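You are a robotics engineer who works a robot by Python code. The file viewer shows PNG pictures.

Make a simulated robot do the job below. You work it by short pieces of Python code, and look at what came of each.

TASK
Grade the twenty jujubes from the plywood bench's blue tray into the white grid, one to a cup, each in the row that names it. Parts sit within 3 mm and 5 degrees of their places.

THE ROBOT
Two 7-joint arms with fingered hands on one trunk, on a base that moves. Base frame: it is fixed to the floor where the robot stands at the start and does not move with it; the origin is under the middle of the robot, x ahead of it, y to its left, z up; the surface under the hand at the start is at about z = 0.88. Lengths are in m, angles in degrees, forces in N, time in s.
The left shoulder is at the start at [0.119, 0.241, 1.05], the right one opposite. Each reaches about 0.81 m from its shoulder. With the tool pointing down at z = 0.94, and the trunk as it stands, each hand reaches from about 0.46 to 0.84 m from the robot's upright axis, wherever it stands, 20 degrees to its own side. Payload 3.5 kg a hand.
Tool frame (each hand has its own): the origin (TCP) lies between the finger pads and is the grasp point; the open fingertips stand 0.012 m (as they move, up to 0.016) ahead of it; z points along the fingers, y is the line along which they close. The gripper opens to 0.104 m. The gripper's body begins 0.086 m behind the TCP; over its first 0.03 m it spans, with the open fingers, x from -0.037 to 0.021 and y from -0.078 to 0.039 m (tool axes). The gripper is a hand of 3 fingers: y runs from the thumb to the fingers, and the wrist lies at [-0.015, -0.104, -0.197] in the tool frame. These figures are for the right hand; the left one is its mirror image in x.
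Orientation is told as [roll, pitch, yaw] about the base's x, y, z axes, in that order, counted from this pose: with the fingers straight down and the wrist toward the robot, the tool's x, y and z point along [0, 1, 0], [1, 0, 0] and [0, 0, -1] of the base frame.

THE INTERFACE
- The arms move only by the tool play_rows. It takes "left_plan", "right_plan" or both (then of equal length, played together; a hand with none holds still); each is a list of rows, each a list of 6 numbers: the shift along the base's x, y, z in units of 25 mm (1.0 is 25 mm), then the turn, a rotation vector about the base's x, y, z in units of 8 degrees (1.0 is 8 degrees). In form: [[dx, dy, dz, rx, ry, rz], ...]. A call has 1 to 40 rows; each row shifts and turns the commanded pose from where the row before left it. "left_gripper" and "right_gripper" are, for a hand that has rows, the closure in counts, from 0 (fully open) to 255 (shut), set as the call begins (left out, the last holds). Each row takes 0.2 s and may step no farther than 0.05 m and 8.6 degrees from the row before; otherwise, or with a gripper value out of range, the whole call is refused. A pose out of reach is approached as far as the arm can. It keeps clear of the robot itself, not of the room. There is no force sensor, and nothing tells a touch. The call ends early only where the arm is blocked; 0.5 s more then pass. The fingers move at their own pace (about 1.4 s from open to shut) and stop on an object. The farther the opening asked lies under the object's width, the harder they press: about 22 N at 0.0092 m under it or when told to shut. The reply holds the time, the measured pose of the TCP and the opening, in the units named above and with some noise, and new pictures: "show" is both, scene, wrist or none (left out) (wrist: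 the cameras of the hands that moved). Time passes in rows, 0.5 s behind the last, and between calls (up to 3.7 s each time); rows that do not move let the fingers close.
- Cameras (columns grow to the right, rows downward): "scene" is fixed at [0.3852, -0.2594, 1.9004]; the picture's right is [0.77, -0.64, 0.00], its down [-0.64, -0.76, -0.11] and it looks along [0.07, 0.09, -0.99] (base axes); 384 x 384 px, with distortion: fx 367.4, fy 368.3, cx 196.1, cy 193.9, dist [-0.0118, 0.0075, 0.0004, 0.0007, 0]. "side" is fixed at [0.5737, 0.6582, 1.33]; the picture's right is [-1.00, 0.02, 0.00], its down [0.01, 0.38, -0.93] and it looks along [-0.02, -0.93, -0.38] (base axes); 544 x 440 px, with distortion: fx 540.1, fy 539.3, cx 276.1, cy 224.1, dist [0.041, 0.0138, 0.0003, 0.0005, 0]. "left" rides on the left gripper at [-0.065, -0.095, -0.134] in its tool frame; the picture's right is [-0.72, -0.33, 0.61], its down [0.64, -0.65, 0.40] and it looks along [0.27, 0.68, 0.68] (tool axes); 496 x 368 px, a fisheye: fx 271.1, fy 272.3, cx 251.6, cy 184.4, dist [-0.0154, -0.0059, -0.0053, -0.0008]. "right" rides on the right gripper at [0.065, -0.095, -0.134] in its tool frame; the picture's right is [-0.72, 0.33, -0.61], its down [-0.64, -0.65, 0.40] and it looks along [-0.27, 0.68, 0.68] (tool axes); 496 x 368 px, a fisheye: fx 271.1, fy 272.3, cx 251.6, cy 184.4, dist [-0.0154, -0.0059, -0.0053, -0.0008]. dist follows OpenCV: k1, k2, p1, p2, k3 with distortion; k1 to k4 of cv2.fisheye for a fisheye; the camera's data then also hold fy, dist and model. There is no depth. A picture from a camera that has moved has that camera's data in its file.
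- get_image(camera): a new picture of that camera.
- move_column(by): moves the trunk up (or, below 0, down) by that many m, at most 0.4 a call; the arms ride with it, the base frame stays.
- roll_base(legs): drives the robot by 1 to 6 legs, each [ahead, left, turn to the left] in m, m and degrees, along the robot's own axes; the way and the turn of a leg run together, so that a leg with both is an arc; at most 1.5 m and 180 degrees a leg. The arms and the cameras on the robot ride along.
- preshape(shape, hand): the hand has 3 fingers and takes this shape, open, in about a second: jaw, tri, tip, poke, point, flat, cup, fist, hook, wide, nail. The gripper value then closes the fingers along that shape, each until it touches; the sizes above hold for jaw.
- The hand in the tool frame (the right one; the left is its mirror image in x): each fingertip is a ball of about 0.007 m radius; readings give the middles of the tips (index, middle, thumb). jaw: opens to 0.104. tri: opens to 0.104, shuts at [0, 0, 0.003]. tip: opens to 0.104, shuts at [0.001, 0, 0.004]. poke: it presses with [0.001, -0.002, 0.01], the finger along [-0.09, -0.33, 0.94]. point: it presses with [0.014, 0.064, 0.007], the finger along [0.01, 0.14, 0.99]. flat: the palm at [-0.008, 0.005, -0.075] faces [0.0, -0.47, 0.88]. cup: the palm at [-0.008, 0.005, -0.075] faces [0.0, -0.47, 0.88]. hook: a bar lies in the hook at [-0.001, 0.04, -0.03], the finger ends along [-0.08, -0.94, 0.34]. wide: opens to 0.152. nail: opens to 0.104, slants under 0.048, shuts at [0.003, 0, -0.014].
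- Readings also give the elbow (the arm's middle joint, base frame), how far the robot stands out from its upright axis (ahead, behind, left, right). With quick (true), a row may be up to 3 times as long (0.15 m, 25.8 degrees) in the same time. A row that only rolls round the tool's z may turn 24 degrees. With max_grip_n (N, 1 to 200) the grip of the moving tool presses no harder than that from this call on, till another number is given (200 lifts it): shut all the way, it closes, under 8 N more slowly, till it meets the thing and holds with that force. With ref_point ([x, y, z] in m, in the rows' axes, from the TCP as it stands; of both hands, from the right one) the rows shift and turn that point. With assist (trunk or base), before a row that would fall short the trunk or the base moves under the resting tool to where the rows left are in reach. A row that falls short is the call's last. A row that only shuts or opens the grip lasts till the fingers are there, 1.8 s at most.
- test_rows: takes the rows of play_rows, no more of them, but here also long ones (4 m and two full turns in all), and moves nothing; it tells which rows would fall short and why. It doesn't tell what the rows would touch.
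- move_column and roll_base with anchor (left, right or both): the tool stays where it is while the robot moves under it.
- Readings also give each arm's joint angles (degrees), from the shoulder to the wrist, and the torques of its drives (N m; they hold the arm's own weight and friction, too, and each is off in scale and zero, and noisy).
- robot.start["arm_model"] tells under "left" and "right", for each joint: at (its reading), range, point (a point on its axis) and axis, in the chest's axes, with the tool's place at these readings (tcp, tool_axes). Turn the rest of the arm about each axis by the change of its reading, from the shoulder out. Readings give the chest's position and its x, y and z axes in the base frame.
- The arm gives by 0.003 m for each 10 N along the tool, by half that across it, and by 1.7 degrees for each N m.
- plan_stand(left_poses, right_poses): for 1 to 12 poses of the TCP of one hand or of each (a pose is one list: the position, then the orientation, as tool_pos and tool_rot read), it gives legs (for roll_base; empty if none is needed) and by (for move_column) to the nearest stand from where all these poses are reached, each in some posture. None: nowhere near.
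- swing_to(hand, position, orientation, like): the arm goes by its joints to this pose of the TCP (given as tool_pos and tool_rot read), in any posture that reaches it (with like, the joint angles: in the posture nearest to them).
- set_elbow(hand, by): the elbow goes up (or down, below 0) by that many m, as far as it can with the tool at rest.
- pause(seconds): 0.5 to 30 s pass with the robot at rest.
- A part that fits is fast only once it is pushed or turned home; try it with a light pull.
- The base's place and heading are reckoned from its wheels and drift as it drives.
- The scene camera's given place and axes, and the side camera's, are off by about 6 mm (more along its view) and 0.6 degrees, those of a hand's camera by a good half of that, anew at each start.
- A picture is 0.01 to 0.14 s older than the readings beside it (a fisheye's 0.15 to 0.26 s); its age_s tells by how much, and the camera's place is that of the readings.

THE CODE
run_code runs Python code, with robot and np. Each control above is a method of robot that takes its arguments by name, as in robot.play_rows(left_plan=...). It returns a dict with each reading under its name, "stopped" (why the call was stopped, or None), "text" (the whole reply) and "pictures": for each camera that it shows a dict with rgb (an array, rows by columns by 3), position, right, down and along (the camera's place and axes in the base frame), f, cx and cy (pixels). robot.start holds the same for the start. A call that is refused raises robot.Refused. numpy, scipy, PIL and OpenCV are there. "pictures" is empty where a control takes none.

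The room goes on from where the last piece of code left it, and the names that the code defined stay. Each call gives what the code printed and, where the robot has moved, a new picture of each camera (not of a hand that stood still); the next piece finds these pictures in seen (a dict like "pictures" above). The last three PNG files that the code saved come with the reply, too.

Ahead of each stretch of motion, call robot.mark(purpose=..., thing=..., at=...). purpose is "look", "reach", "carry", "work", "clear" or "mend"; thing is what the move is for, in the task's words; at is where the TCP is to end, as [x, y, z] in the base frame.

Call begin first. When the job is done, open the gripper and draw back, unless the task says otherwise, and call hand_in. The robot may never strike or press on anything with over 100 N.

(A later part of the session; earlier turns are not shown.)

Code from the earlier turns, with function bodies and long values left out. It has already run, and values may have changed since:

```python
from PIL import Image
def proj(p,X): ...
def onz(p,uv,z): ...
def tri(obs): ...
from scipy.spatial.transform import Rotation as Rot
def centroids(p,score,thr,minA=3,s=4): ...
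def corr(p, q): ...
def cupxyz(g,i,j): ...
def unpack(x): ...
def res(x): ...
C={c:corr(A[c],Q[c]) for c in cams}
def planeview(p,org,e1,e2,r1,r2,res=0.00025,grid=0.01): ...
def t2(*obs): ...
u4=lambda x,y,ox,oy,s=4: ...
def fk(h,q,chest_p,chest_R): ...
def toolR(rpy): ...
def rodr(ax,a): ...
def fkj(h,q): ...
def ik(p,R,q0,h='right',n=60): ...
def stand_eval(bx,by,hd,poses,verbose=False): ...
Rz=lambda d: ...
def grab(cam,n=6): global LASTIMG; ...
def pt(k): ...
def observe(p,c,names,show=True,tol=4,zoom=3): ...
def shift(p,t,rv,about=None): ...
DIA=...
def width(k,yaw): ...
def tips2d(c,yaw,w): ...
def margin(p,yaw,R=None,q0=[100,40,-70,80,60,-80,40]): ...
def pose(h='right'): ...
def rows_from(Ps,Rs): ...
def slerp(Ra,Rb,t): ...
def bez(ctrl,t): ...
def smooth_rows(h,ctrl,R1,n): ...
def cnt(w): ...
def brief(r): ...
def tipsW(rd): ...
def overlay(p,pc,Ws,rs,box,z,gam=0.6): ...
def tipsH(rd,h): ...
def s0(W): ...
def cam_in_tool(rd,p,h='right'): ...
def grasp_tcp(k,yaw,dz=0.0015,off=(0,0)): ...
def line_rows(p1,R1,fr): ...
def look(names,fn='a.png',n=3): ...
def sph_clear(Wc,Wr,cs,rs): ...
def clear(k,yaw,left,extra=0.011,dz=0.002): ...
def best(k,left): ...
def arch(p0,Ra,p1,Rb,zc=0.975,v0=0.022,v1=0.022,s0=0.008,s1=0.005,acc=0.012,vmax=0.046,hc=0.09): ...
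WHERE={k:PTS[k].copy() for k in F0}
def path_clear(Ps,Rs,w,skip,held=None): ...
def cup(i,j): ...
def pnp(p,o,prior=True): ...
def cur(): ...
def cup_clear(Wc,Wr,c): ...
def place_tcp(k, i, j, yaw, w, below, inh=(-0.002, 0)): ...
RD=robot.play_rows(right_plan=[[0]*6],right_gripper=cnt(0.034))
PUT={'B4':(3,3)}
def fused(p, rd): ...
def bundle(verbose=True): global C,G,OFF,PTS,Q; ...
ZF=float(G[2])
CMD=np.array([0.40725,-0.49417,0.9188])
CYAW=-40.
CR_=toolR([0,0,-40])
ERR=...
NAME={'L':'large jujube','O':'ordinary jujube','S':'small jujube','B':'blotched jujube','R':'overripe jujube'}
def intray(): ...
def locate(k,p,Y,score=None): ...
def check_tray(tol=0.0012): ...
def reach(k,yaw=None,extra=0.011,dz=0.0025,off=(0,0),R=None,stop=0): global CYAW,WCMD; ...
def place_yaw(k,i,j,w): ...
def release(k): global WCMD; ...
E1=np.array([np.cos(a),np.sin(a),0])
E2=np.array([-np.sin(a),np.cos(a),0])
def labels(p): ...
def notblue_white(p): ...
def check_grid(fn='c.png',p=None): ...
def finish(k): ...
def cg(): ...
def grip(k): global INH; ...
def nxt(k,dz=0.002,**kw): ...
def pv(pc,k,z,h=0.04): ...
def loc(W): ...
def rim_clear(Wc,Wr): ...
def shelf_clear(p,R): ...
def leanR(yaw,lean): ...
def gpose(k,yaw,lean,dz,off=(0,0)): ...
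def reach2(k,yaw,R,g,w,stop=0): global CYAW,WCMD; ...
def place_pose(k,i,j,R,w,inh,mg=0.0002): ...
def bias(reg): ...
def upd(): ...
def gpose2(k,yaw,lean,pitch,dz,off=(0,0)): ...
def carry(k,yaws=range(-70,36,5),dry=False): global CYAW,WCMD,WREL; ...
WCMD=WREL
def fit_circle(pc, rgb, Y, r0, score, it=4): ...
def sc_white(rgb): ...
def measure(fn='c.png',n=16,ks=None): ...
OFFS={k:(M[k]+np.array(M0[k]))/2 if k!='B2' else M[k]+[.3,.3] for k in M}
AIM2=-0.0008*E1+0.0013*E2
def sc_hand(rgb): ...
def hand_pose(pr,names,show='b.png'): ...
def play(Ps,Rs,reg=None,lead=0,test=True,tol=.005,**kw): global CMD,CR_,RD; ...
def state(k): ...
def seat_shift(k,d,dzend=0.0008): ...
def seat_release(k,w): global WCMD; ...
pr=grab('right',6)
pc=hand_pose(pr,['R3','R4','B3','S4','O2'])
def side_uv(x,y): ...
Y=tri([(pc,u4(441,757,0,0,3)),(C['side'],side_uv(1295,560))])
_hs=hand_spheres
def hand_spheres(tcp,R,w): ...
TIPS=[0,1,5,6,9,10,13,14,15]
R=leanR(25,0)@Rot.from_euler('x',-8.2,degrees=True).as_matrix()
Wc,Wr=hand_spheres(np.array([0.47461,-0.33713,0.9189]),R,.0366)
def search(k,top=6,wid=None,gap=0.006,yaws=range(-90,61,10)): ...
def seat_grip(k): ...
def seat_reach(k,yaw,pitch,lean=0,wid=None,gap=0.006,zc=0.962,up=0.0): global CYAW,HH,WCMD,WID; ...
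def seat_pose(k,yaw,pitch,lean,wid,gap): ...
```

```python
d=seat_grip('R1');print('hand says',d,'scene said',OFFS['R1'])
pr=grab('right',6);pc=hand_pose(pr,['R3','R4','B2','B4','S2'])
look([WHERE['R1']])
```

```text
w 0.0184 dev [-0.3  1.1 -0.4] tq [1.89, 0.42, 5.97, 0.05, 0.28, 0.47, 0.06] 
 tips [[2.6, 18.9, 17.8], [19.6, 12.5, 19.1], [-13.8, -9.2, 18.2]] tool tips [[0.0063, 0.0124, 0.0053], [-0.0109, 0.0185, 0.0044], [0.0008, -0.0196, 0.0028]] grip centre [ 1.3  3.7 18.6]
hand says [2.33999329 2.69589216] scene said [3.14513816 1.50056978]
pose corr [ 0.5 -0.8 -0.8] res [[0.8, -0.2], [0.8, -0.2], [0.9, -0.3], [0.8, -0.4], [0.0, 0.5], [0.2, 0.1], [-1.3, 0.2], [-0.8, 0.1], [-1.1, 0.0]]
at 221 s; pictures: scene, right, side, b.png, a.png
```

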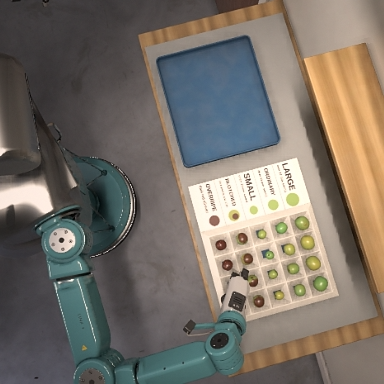

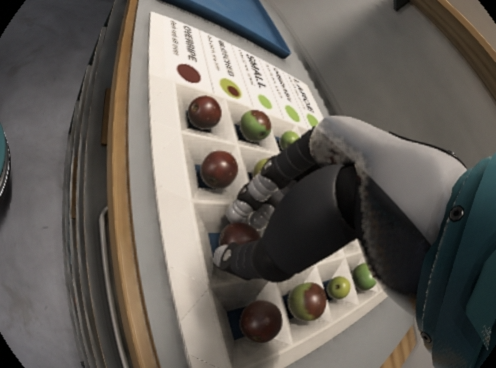

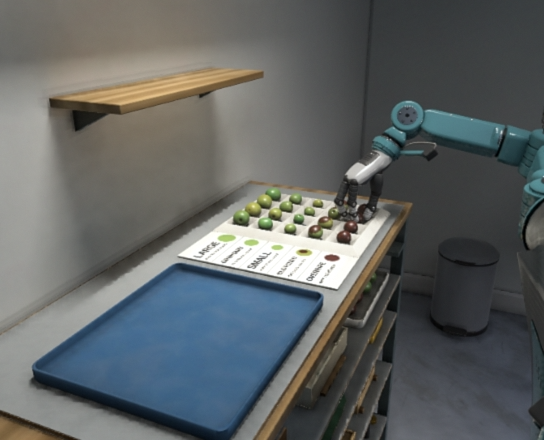

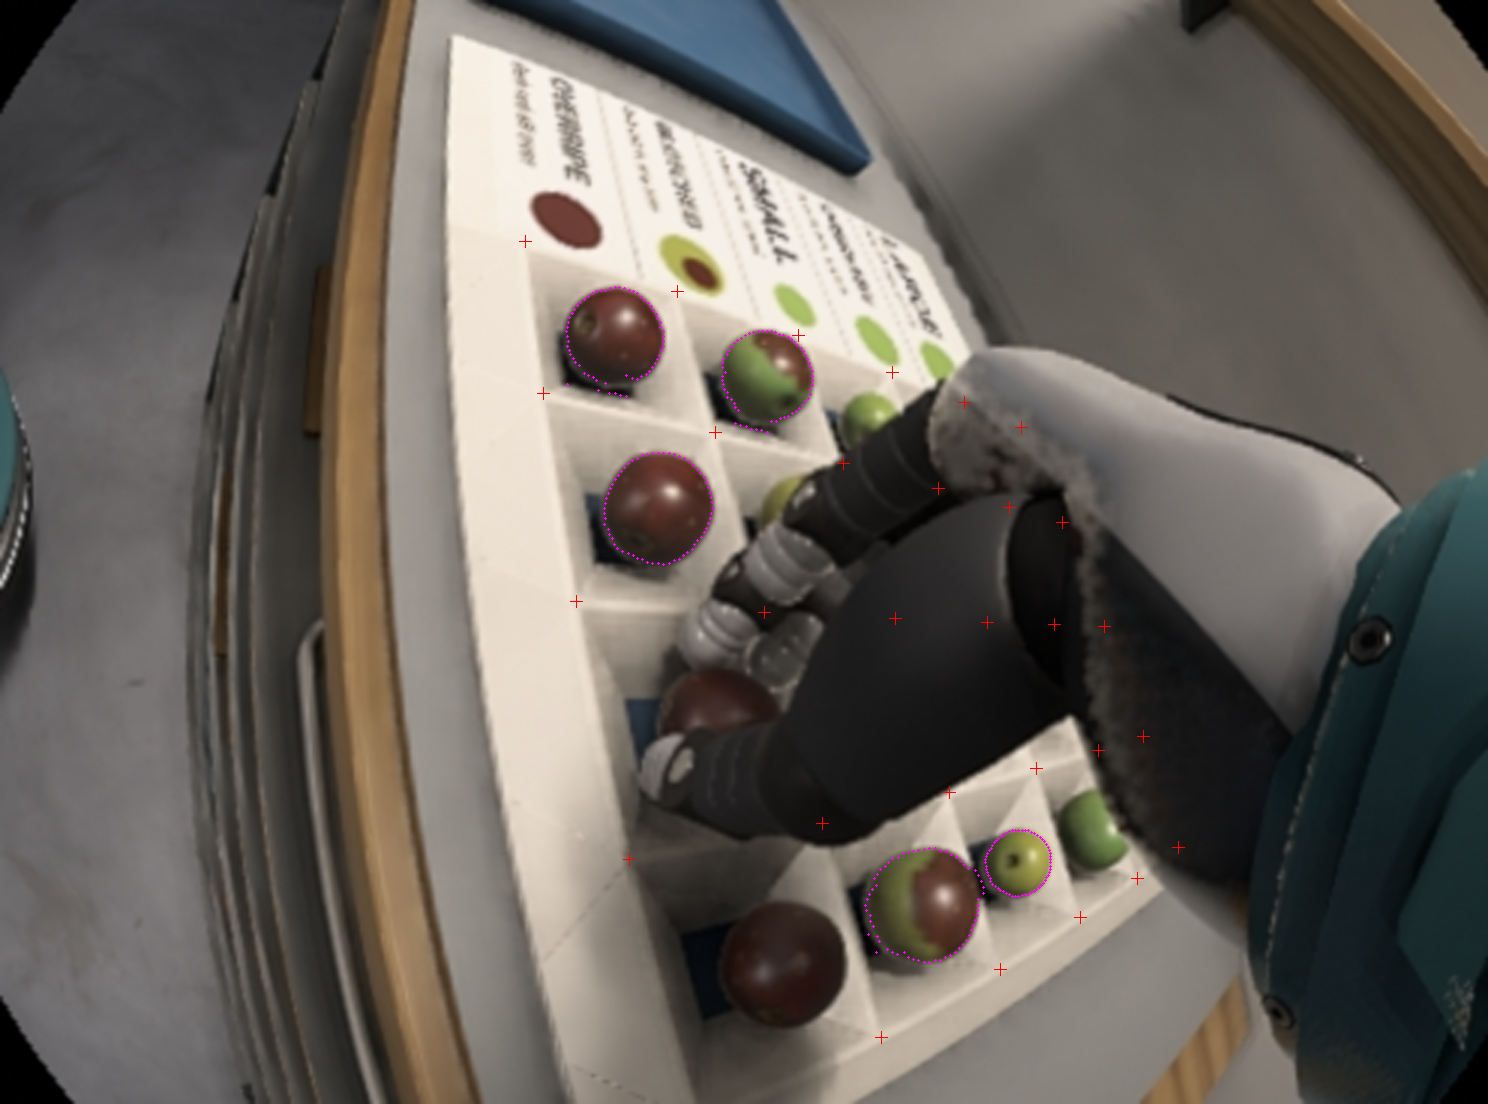

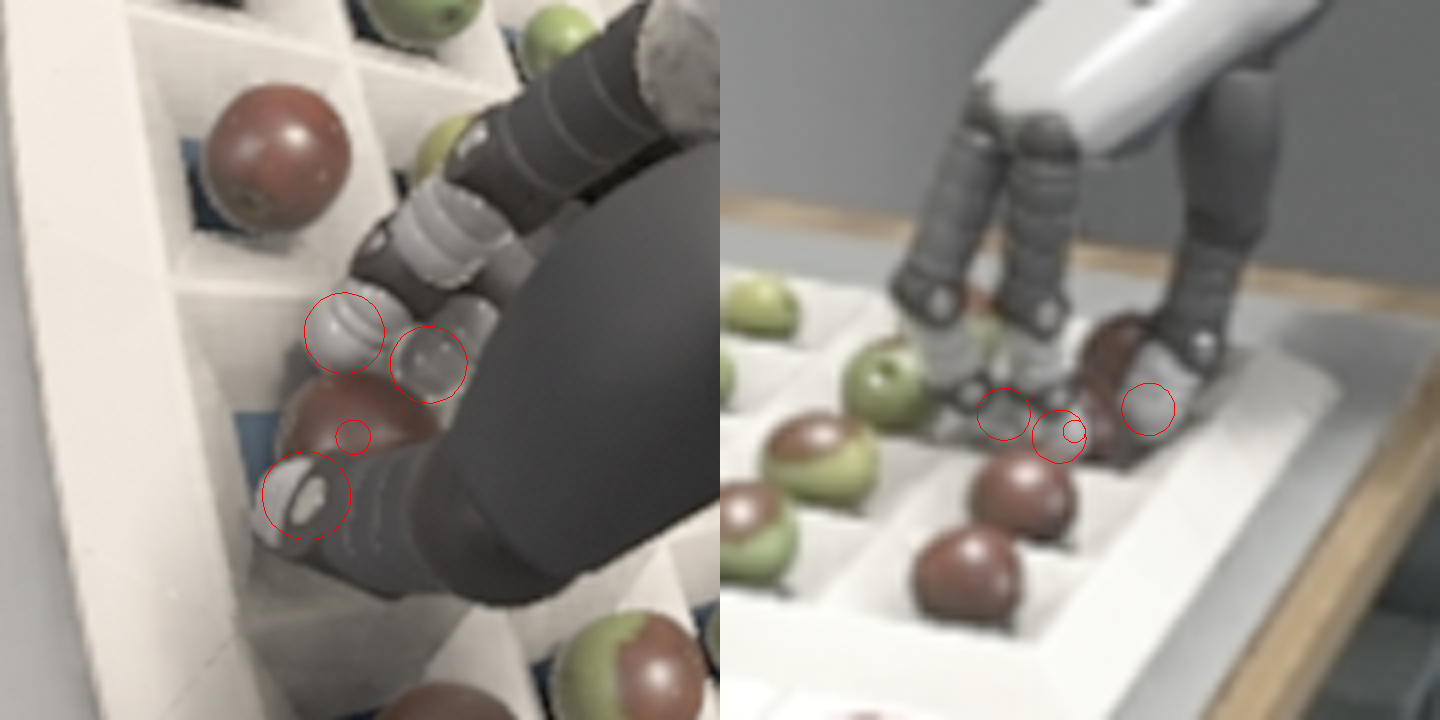

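```python
def circum(k):
    c=cup(*PUT[k]);R=toolR(RD['right_tool_rot']);T=loc(cur()+np.array(RD['right_fingertips'])@R.T-c)*1e3
    return np.linalg.solve(2*(T[1:]-T[0]),(T[1:]**2).sum(1)-(T[0]**2).sum())
dv=loc(onz(pc,u4(718,728,0,0,3),ZF+.0135)[0]-cup(4,2))[0]*1e3;print(dv,circum('R1'))
d=0.7*dv+0.3*circum('R1')
seat_shift('R1',-d*0.85,dzend=0.001);seat_release('R1',0.0285)
pr=grab('right',6);pc=hand_pose(pr,['R3','R4','B2','B4','S2']);look([WHERE['R1'],WHERE['R2']])
```

```text
[ 3.39295458 -1.85165605] [ 4.73328082 -1.19010943]
 w 0.0174 dev [0.4 0.7 0.5] tq [2.34, 1.23, 5.8, -0.02, 0.49, 0.51, 0.0] 
 tips [[0.1, 20.2, 19.7], [17.1, 13.8, 21.0], [-14.7, -6.9, 19.4]] tool tips [[0.0063, 0.0124, 0.0053], [-0.0109, 0.0185, 0.0044], [0.0002, -0.0179, 0.0035]] grip centre [-1.2  5.  20.4]
pose corr [ 0.8  0.1 -2.4] res [[0.5, -0.2], [0.5, -0.2], [0.7, -0.2], [0.5, -0.1], [0.0, 0.7], [0.2, 0.2], [-1.3, 0.3], [-0.6, -0.1], [-0.9, -0.5]]
at 224 s; pictures: scene, right, side, b.png, a.png
```

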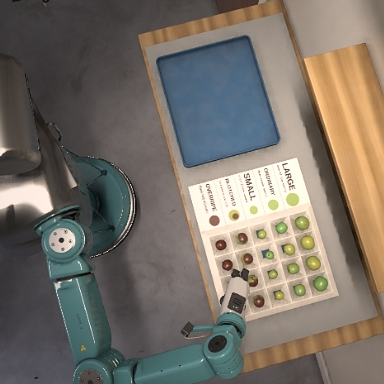

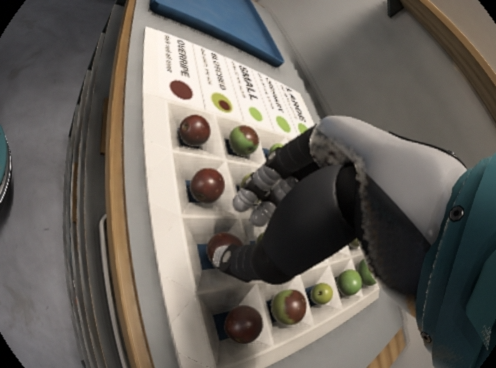

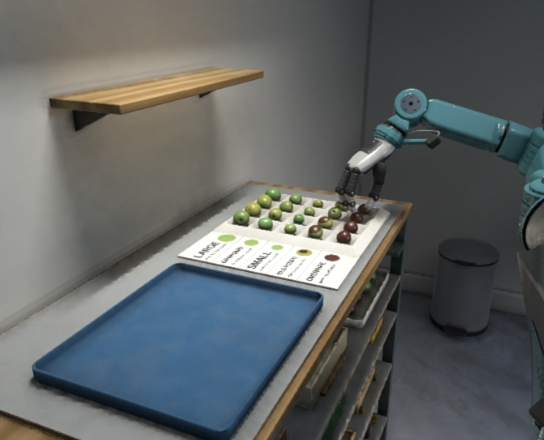

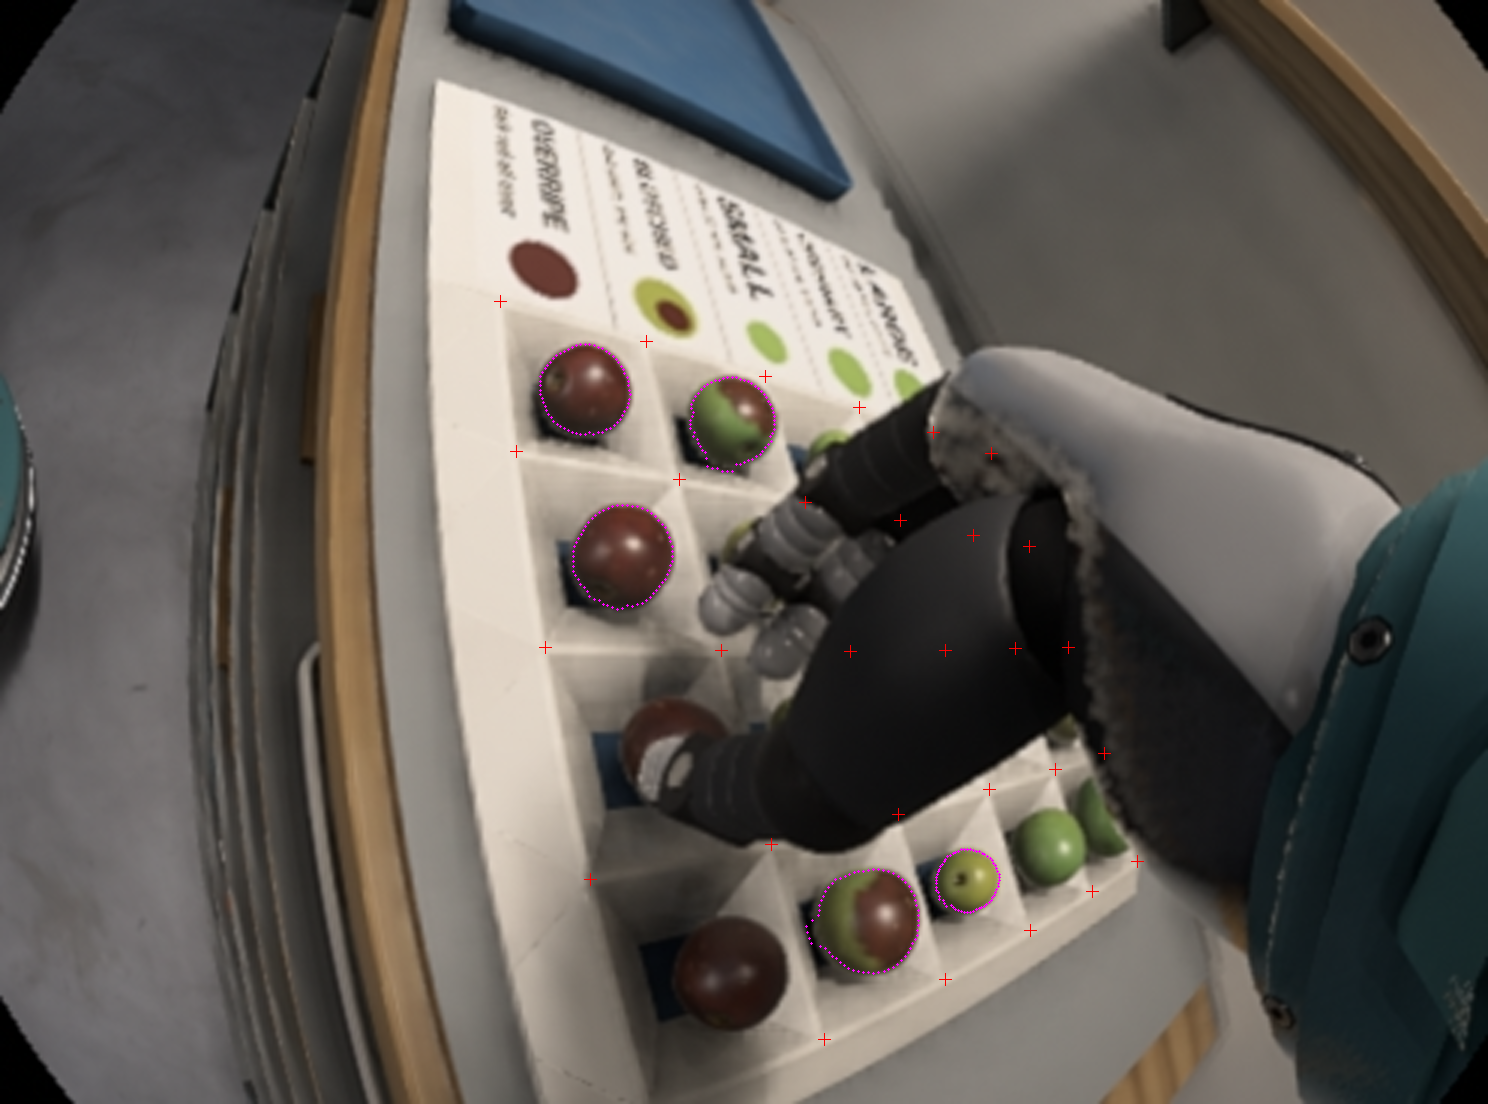

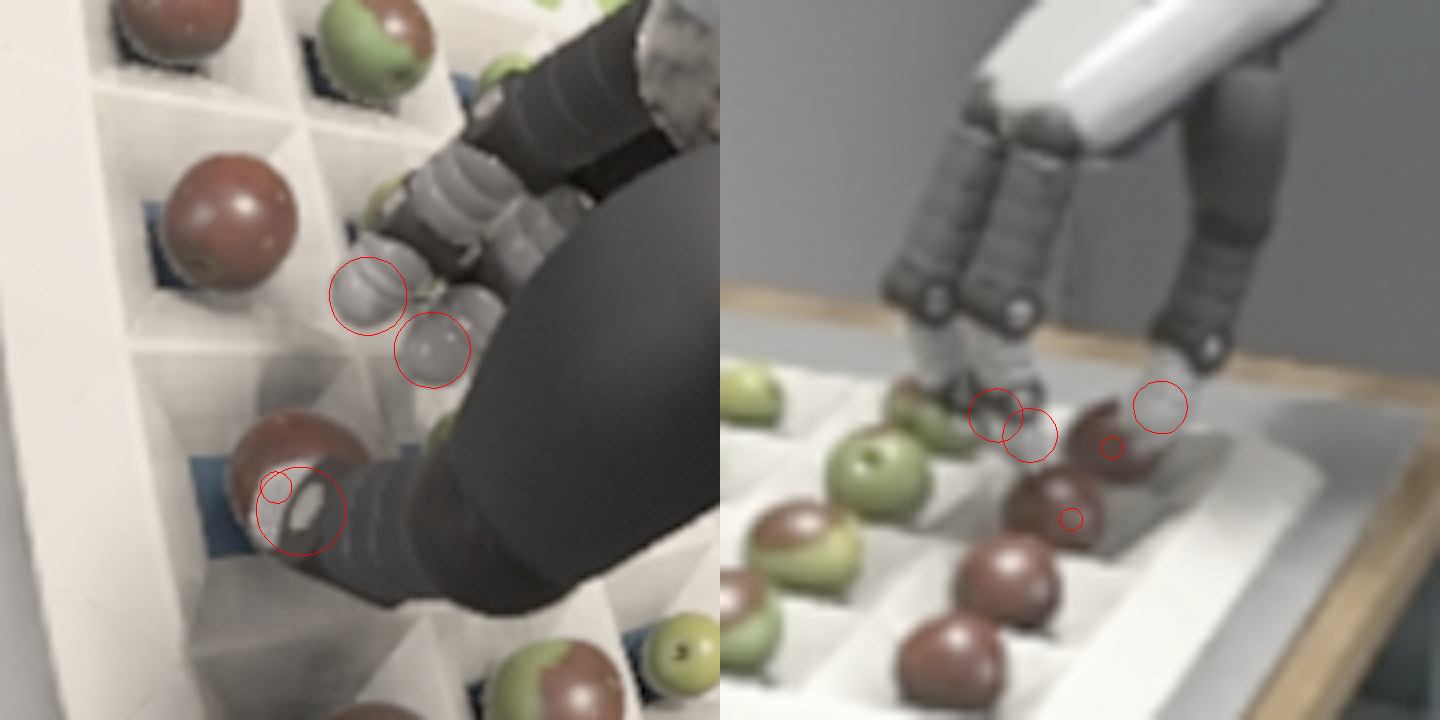

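```python
ps=grab('side',12)
for k,uvh,uvs in (('R1',(675,751),(1055,512)),('R2',(731,973),(1118,443)),('R4',(623,556),(1008,583)),('R3',(585,389),(951,661))):
    Y=tri([(pc,u4(*uvh,0,0,3)),(C['side'],side_uv(*uvs))]);c=cup(*PUT[k])
    print(k,(loc(Y-c)*1e3).round(1),round((Y[2]-ZF)*1e3,1),(loc(onz(pc,u4(*uvh,0,0,3),ZF+.0138)[0]-c)*1e3).round(1),OFFS[k].round(1))
Image.fromarray(overlay(pr,pc,[cup(4,j)+[0,0,.0138] for j in range(4)],[.0138]*4,np.array([165,170,295,360]),6)).save('a.png')
u=proj(C['side'],cup(4,2))[0].astype(int)
Image.fromarray(overlay(ps,C['side'],[cup(4,j)+[0,0,.0138] for j in range(4)],[.0138]*4,np.array([u[0]-35,u[1]-30,u[0]+30,u[1]+25]),14)).save('b.png')
```

```text
R1 [[4.1 0.2]] 14.1 [[4.  0.3]] [3.1 1.5]
R2 [[ 3.1 -1.8]] 14.6 [[ 4.1 -1.9]] [ 4.5 -1.4]
R4 [[ 0.9 -1.2]] 14.6 [[ 1.  -0.9]] [ 1.3 -0.7]
R3 [[-1.5 -1.3]] 15.1 [[-1.4 -0.5]] [-1.1 -1. ]
at 224 s; pictures: a.png, b.png
```

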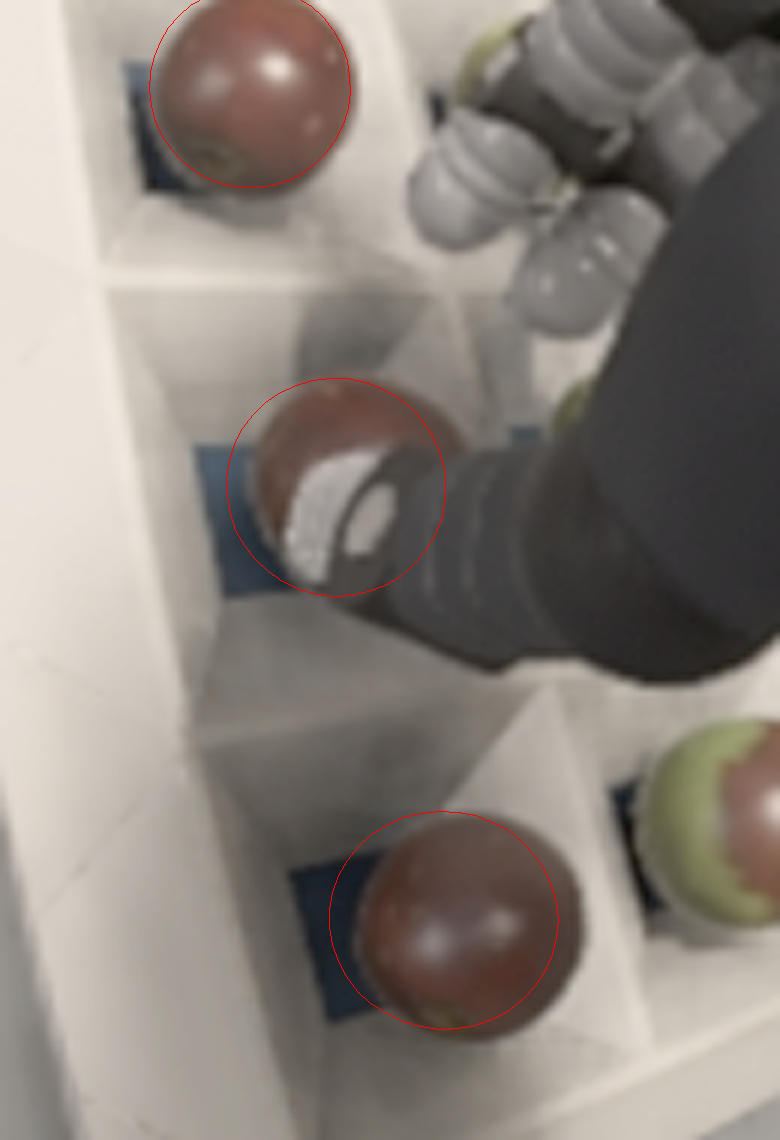

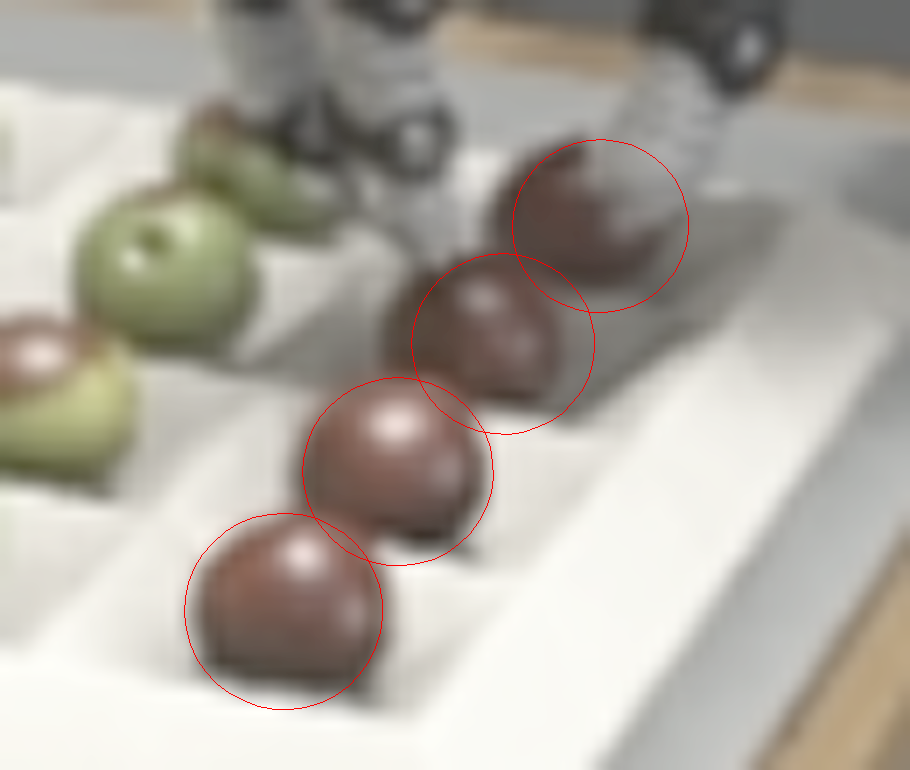

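```python
AIM2=np.zeros(3);XF=0.0013
def setw(k,d,z=None): WHERE[k]=cup(*PUT[k])+(d[0]*E1+d[1]*E2)/1e3+[0,0,z or DIA[k]/2e3+.0008];OFFS[k]=np.array(d,float)
setw('R1',(4.0,.3));setw('R2',(4.1,-1.6));setw('B2',(1.0,.5))
def seat_pose(k,yaw,pitch,lean,wid,gap):
    c=cup(*PUT[k]);F=WHERE[k];R=leanR(yaw,lean)@Rot.from_euler('x',pitch,degrees=True).as_matrix()
    for h in np.arange(0,.014,.00025):
        g=F+R@np.array([XF,0,-.0037-h]);Wc,Wr=hand_spheres(g,R,wid+gap)
        if cup_clear(Wc[TIPS],Wr[TIPS],c)>=0: break
    return g,R,h
print(bias('grid'),WCMD)
seat_reach('R2',20,-4,gap=0.0062,zc=0.955)
pr=grab('right',6);pc=hand_pose(pr,['R3','R4','B2','B3'])
uv,q,pts=fit_circle(pc,pr['rgb'],WHERE['R1'],.014,sc_hand(pr['rgb']));print('R1',loc(onz(pc,uv,ZF+.0138)[0]-cup(4,2))*1e3)
```

```text
[0.00270282 0.00121127 0.00082833] 0.0285
R2 h 5.8 w 33.2 rows 6 clear 10.0 shelf 256 err [0.3 0.6 0.2]
 w 0.0331 dev [0.3 0.6 0.2] tq [1.0, 0.35, 4.26, -0.21, -0.09, 0.31, -0.05] 
 tips [[15.2, 21.2, 21.1], [27.2, 9.0, 20.6], [-14.3, -16.9, 18.5]] tool tips [[0.0065, 0.0239, 0.0037], [-0.0107, 0.0237, 0.0042], [0.0004, -0.024, 0.003]] grip centre [ 4.7 -2.  19.5]
pose corr [ 0.1 -0.8 -0.4] res [[0.2, 0.1], [0.5, 0.0], [0.4, -0.2], [0.6, -0.6], [-0.0, 0.4], [-0.7, -0.1], [-0.8, 0.9]]
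R1 [[5.40926891 0.44541857]]
at 225 s; pictures: scene, right, side, a.png, b.png
```

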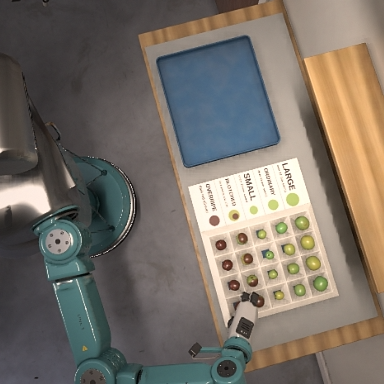

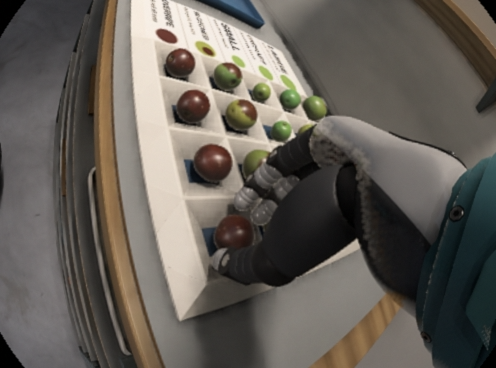

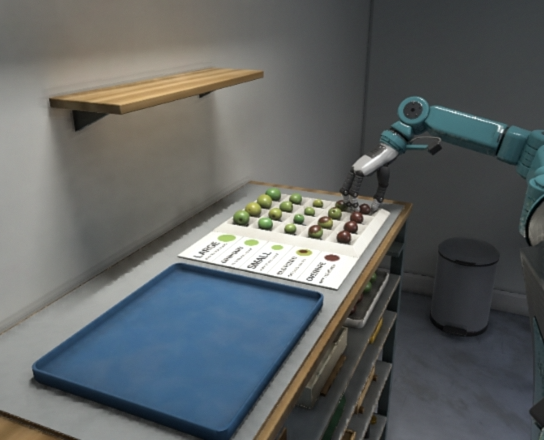

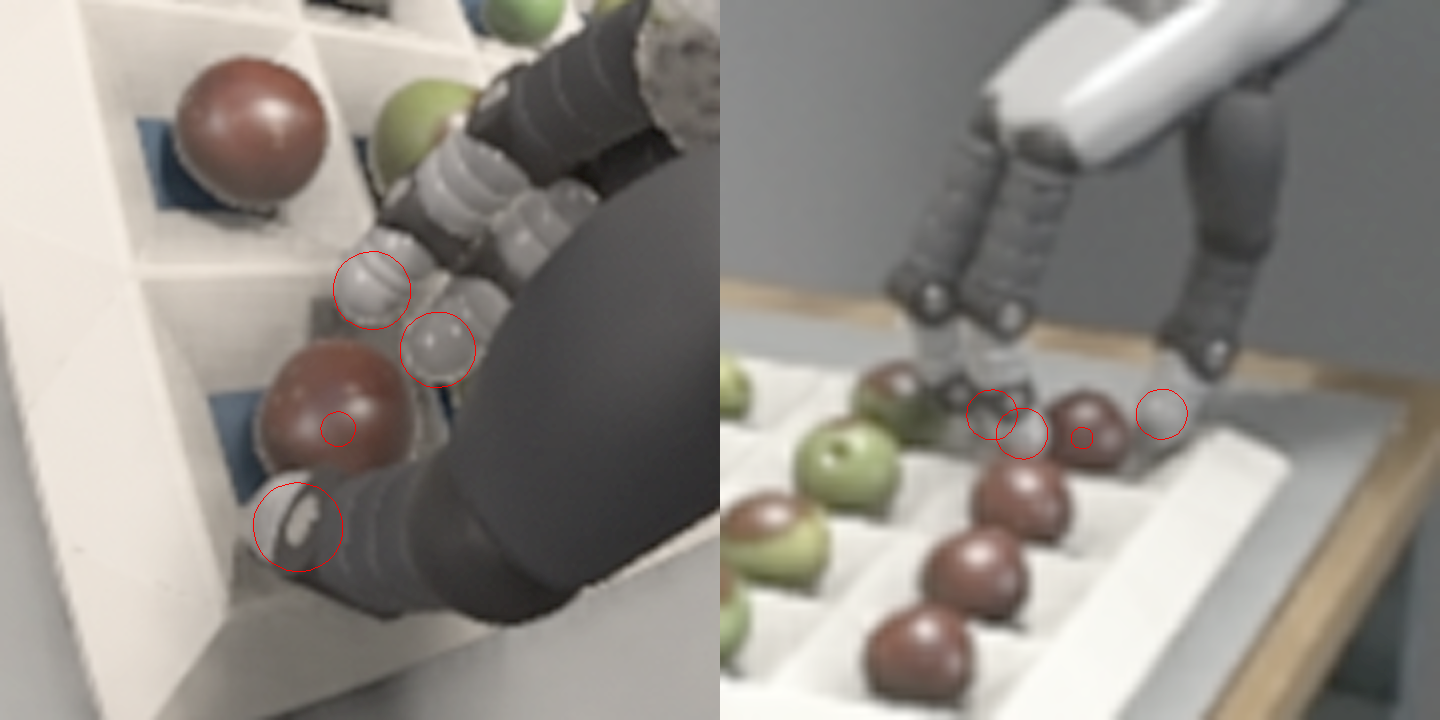

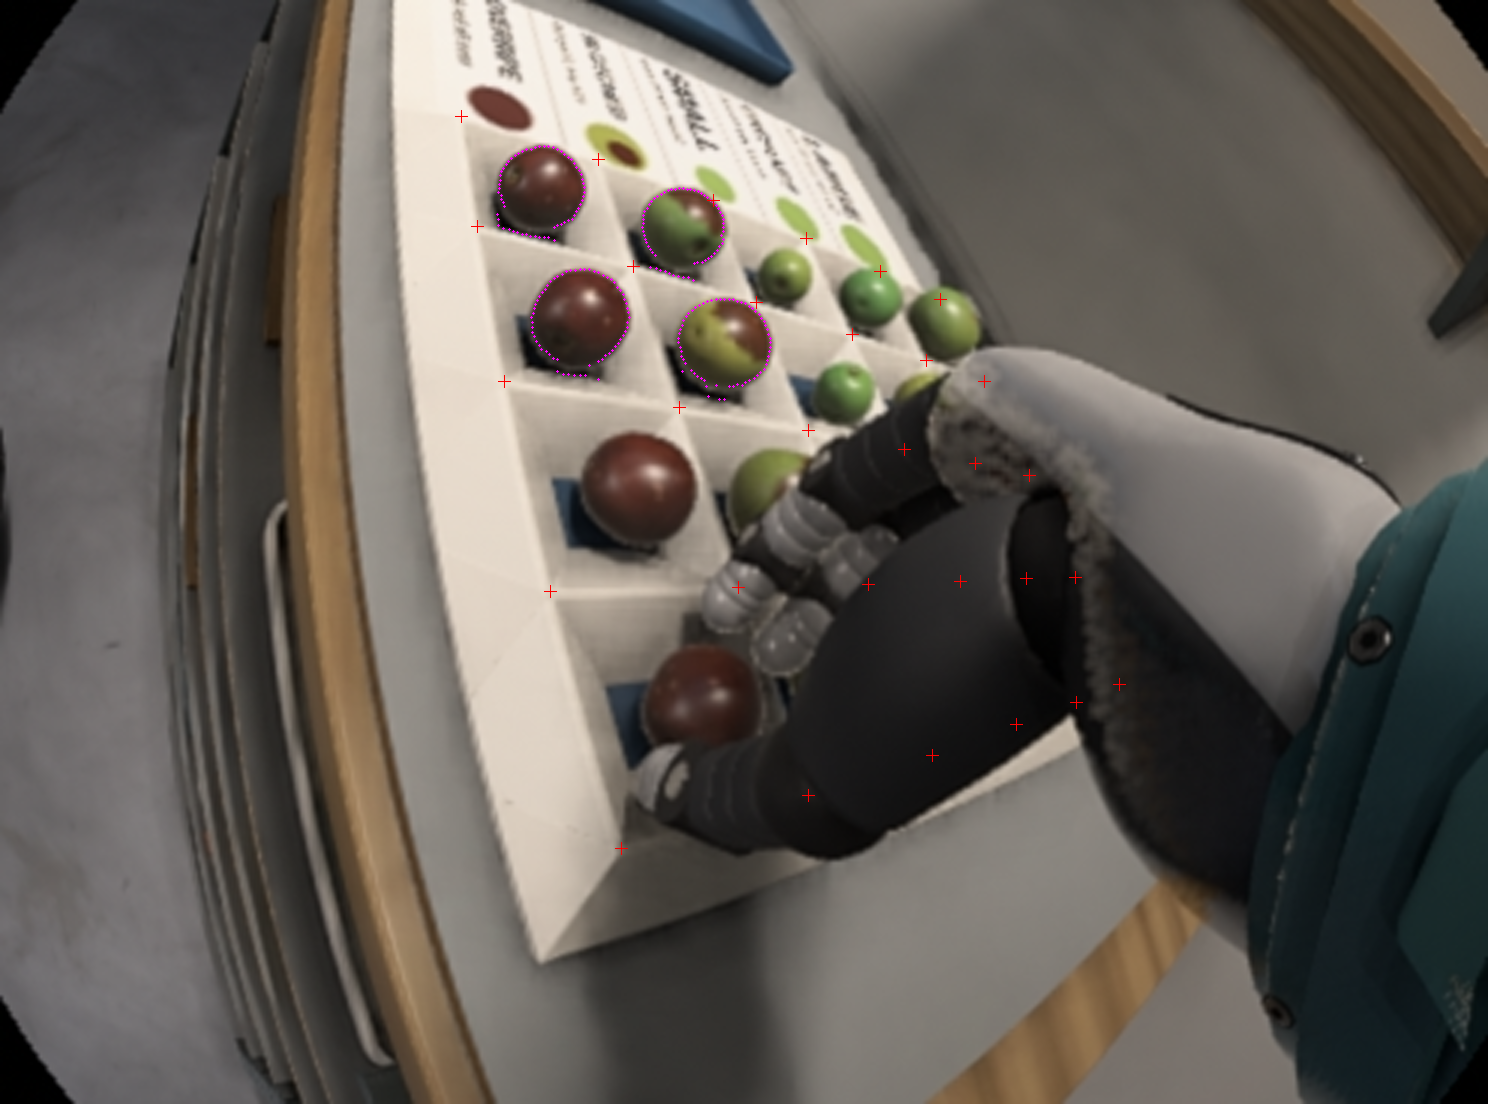

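```python
def seat_grip(k,w):
    play([CMD],[CR_],lead=1,right_gripper=cnt(w),max_grip_n=5);state(k);print(' circum',circum(k).round(1))
seat_grip('R2',0.0185)
pr=grab('right',6);pc=hand_pose(pr,['R3','R4','B2','B3']);look([WHERE['R2']])
```

```text
w 0.0233 dev [ 1.2 -0.4  0.6] tq [0.99, 0.48, 3.91, 0.04, -0.3, -0.25, 0.07] 
 tips [[13.7, 16.9, 20.6], [25.2, 4.9, 21.1], [-10.1, -15.0, 19.0]] tool tips [[0.0056, 0.019, 0.0044], [-0.0111, 0.0187, 0.0039], [-0.0001, -0.0204, 0.0031]] grip centre [ 6.  -2.2 19.9]
 circum [ 5.9 -2.1]
pose corr [-0.6 -0.3 -0.8] res [[0.3, -0.0], [0.5, -0.1], [0.4, -0.2], [0.3, -0.5], [-0.2, 0.5], [-0.7, -0.2], [-0.8, 1.0]]
at 226 s; pictures: scene, right, side, b.png, a.png
```

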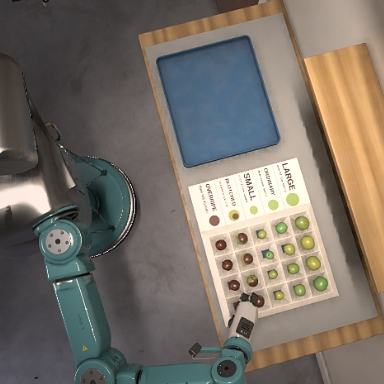

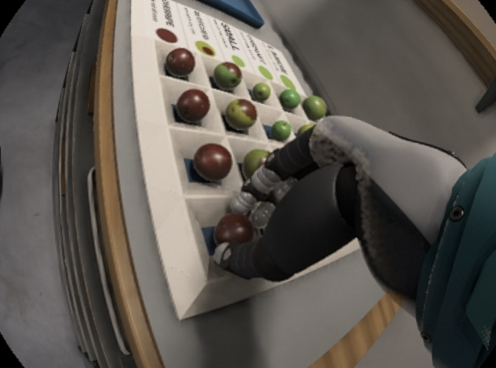

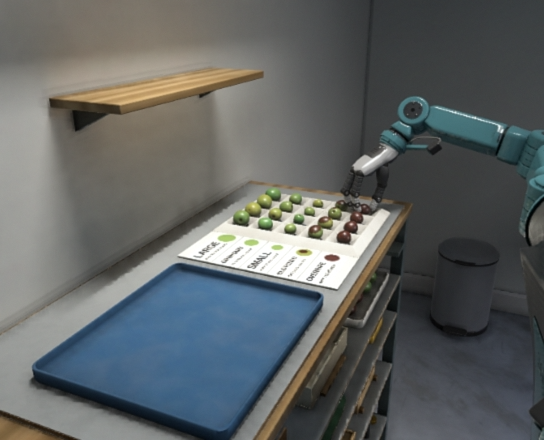

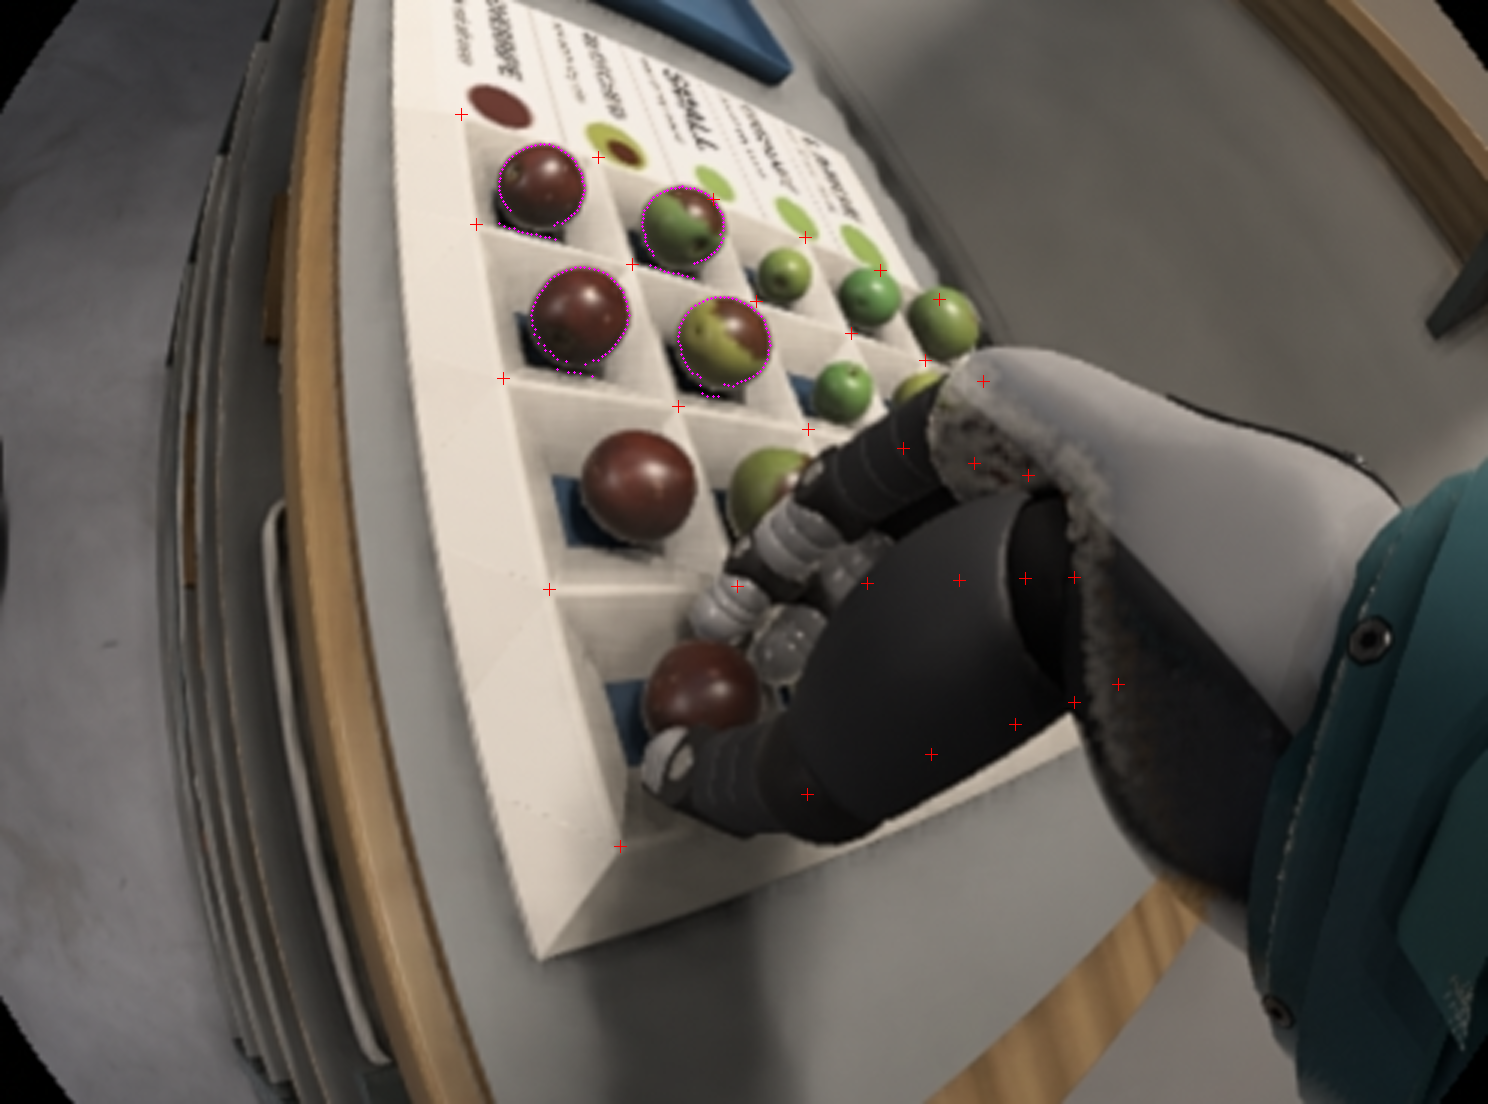

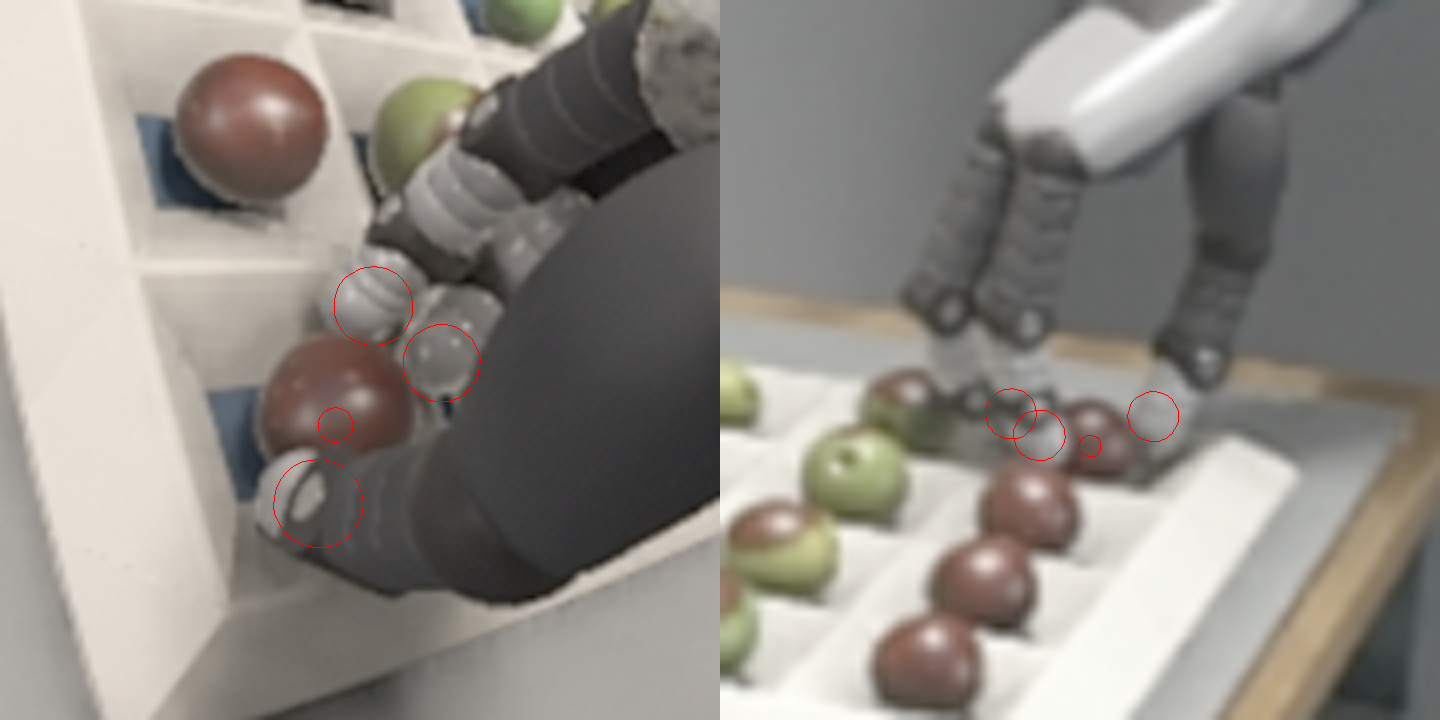

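```python
print(loc(onz(pc,u4(702,702,0,0,3),ZF+.0138)[0]-cup(4,3))*1e3)
seat_shift('R2',(-4.4,1.2),dzend=0.0006);print(circum('R2'))
pr=grab('right',6);pc=hand_pose(pr,['R3','R4','B2','B3']);look([cup(4,3)+[0,0,.0138]])
```

```text
[[ 4.54517329 -0.98428409]]
 w 0.0209 dev [-0.1 -0.6 -0.4] tq [1.55, -0.5, 5.79, 0.12, 0.36, 0.29, 0.04] 
 tips [[6.4, 17.0, 20.3], [19.7, 5.3, 20.6], [-14.4, -14.0, 19.0]] tool tips [[0.0065, 0.0175, 0.0041], [-0.0111, 0.0187, 0.0039], [-0.0008, -0.0191, 0.003]] grip centre [ 0.4 -1.8 19.6]
[ 1.39182051 -2.13038047]
pose corr [ 0.1 -0.9 -0.3] res [[0.5, -0.1], [0.6, -0.0], [0.4, -0.1], [0.3, -0.4], [-0.1, 0.4], [-0.5, -0.2], [-0.7, 0.8]]
at 227 s; pictures: scene, right, side, b.png, a.png
```

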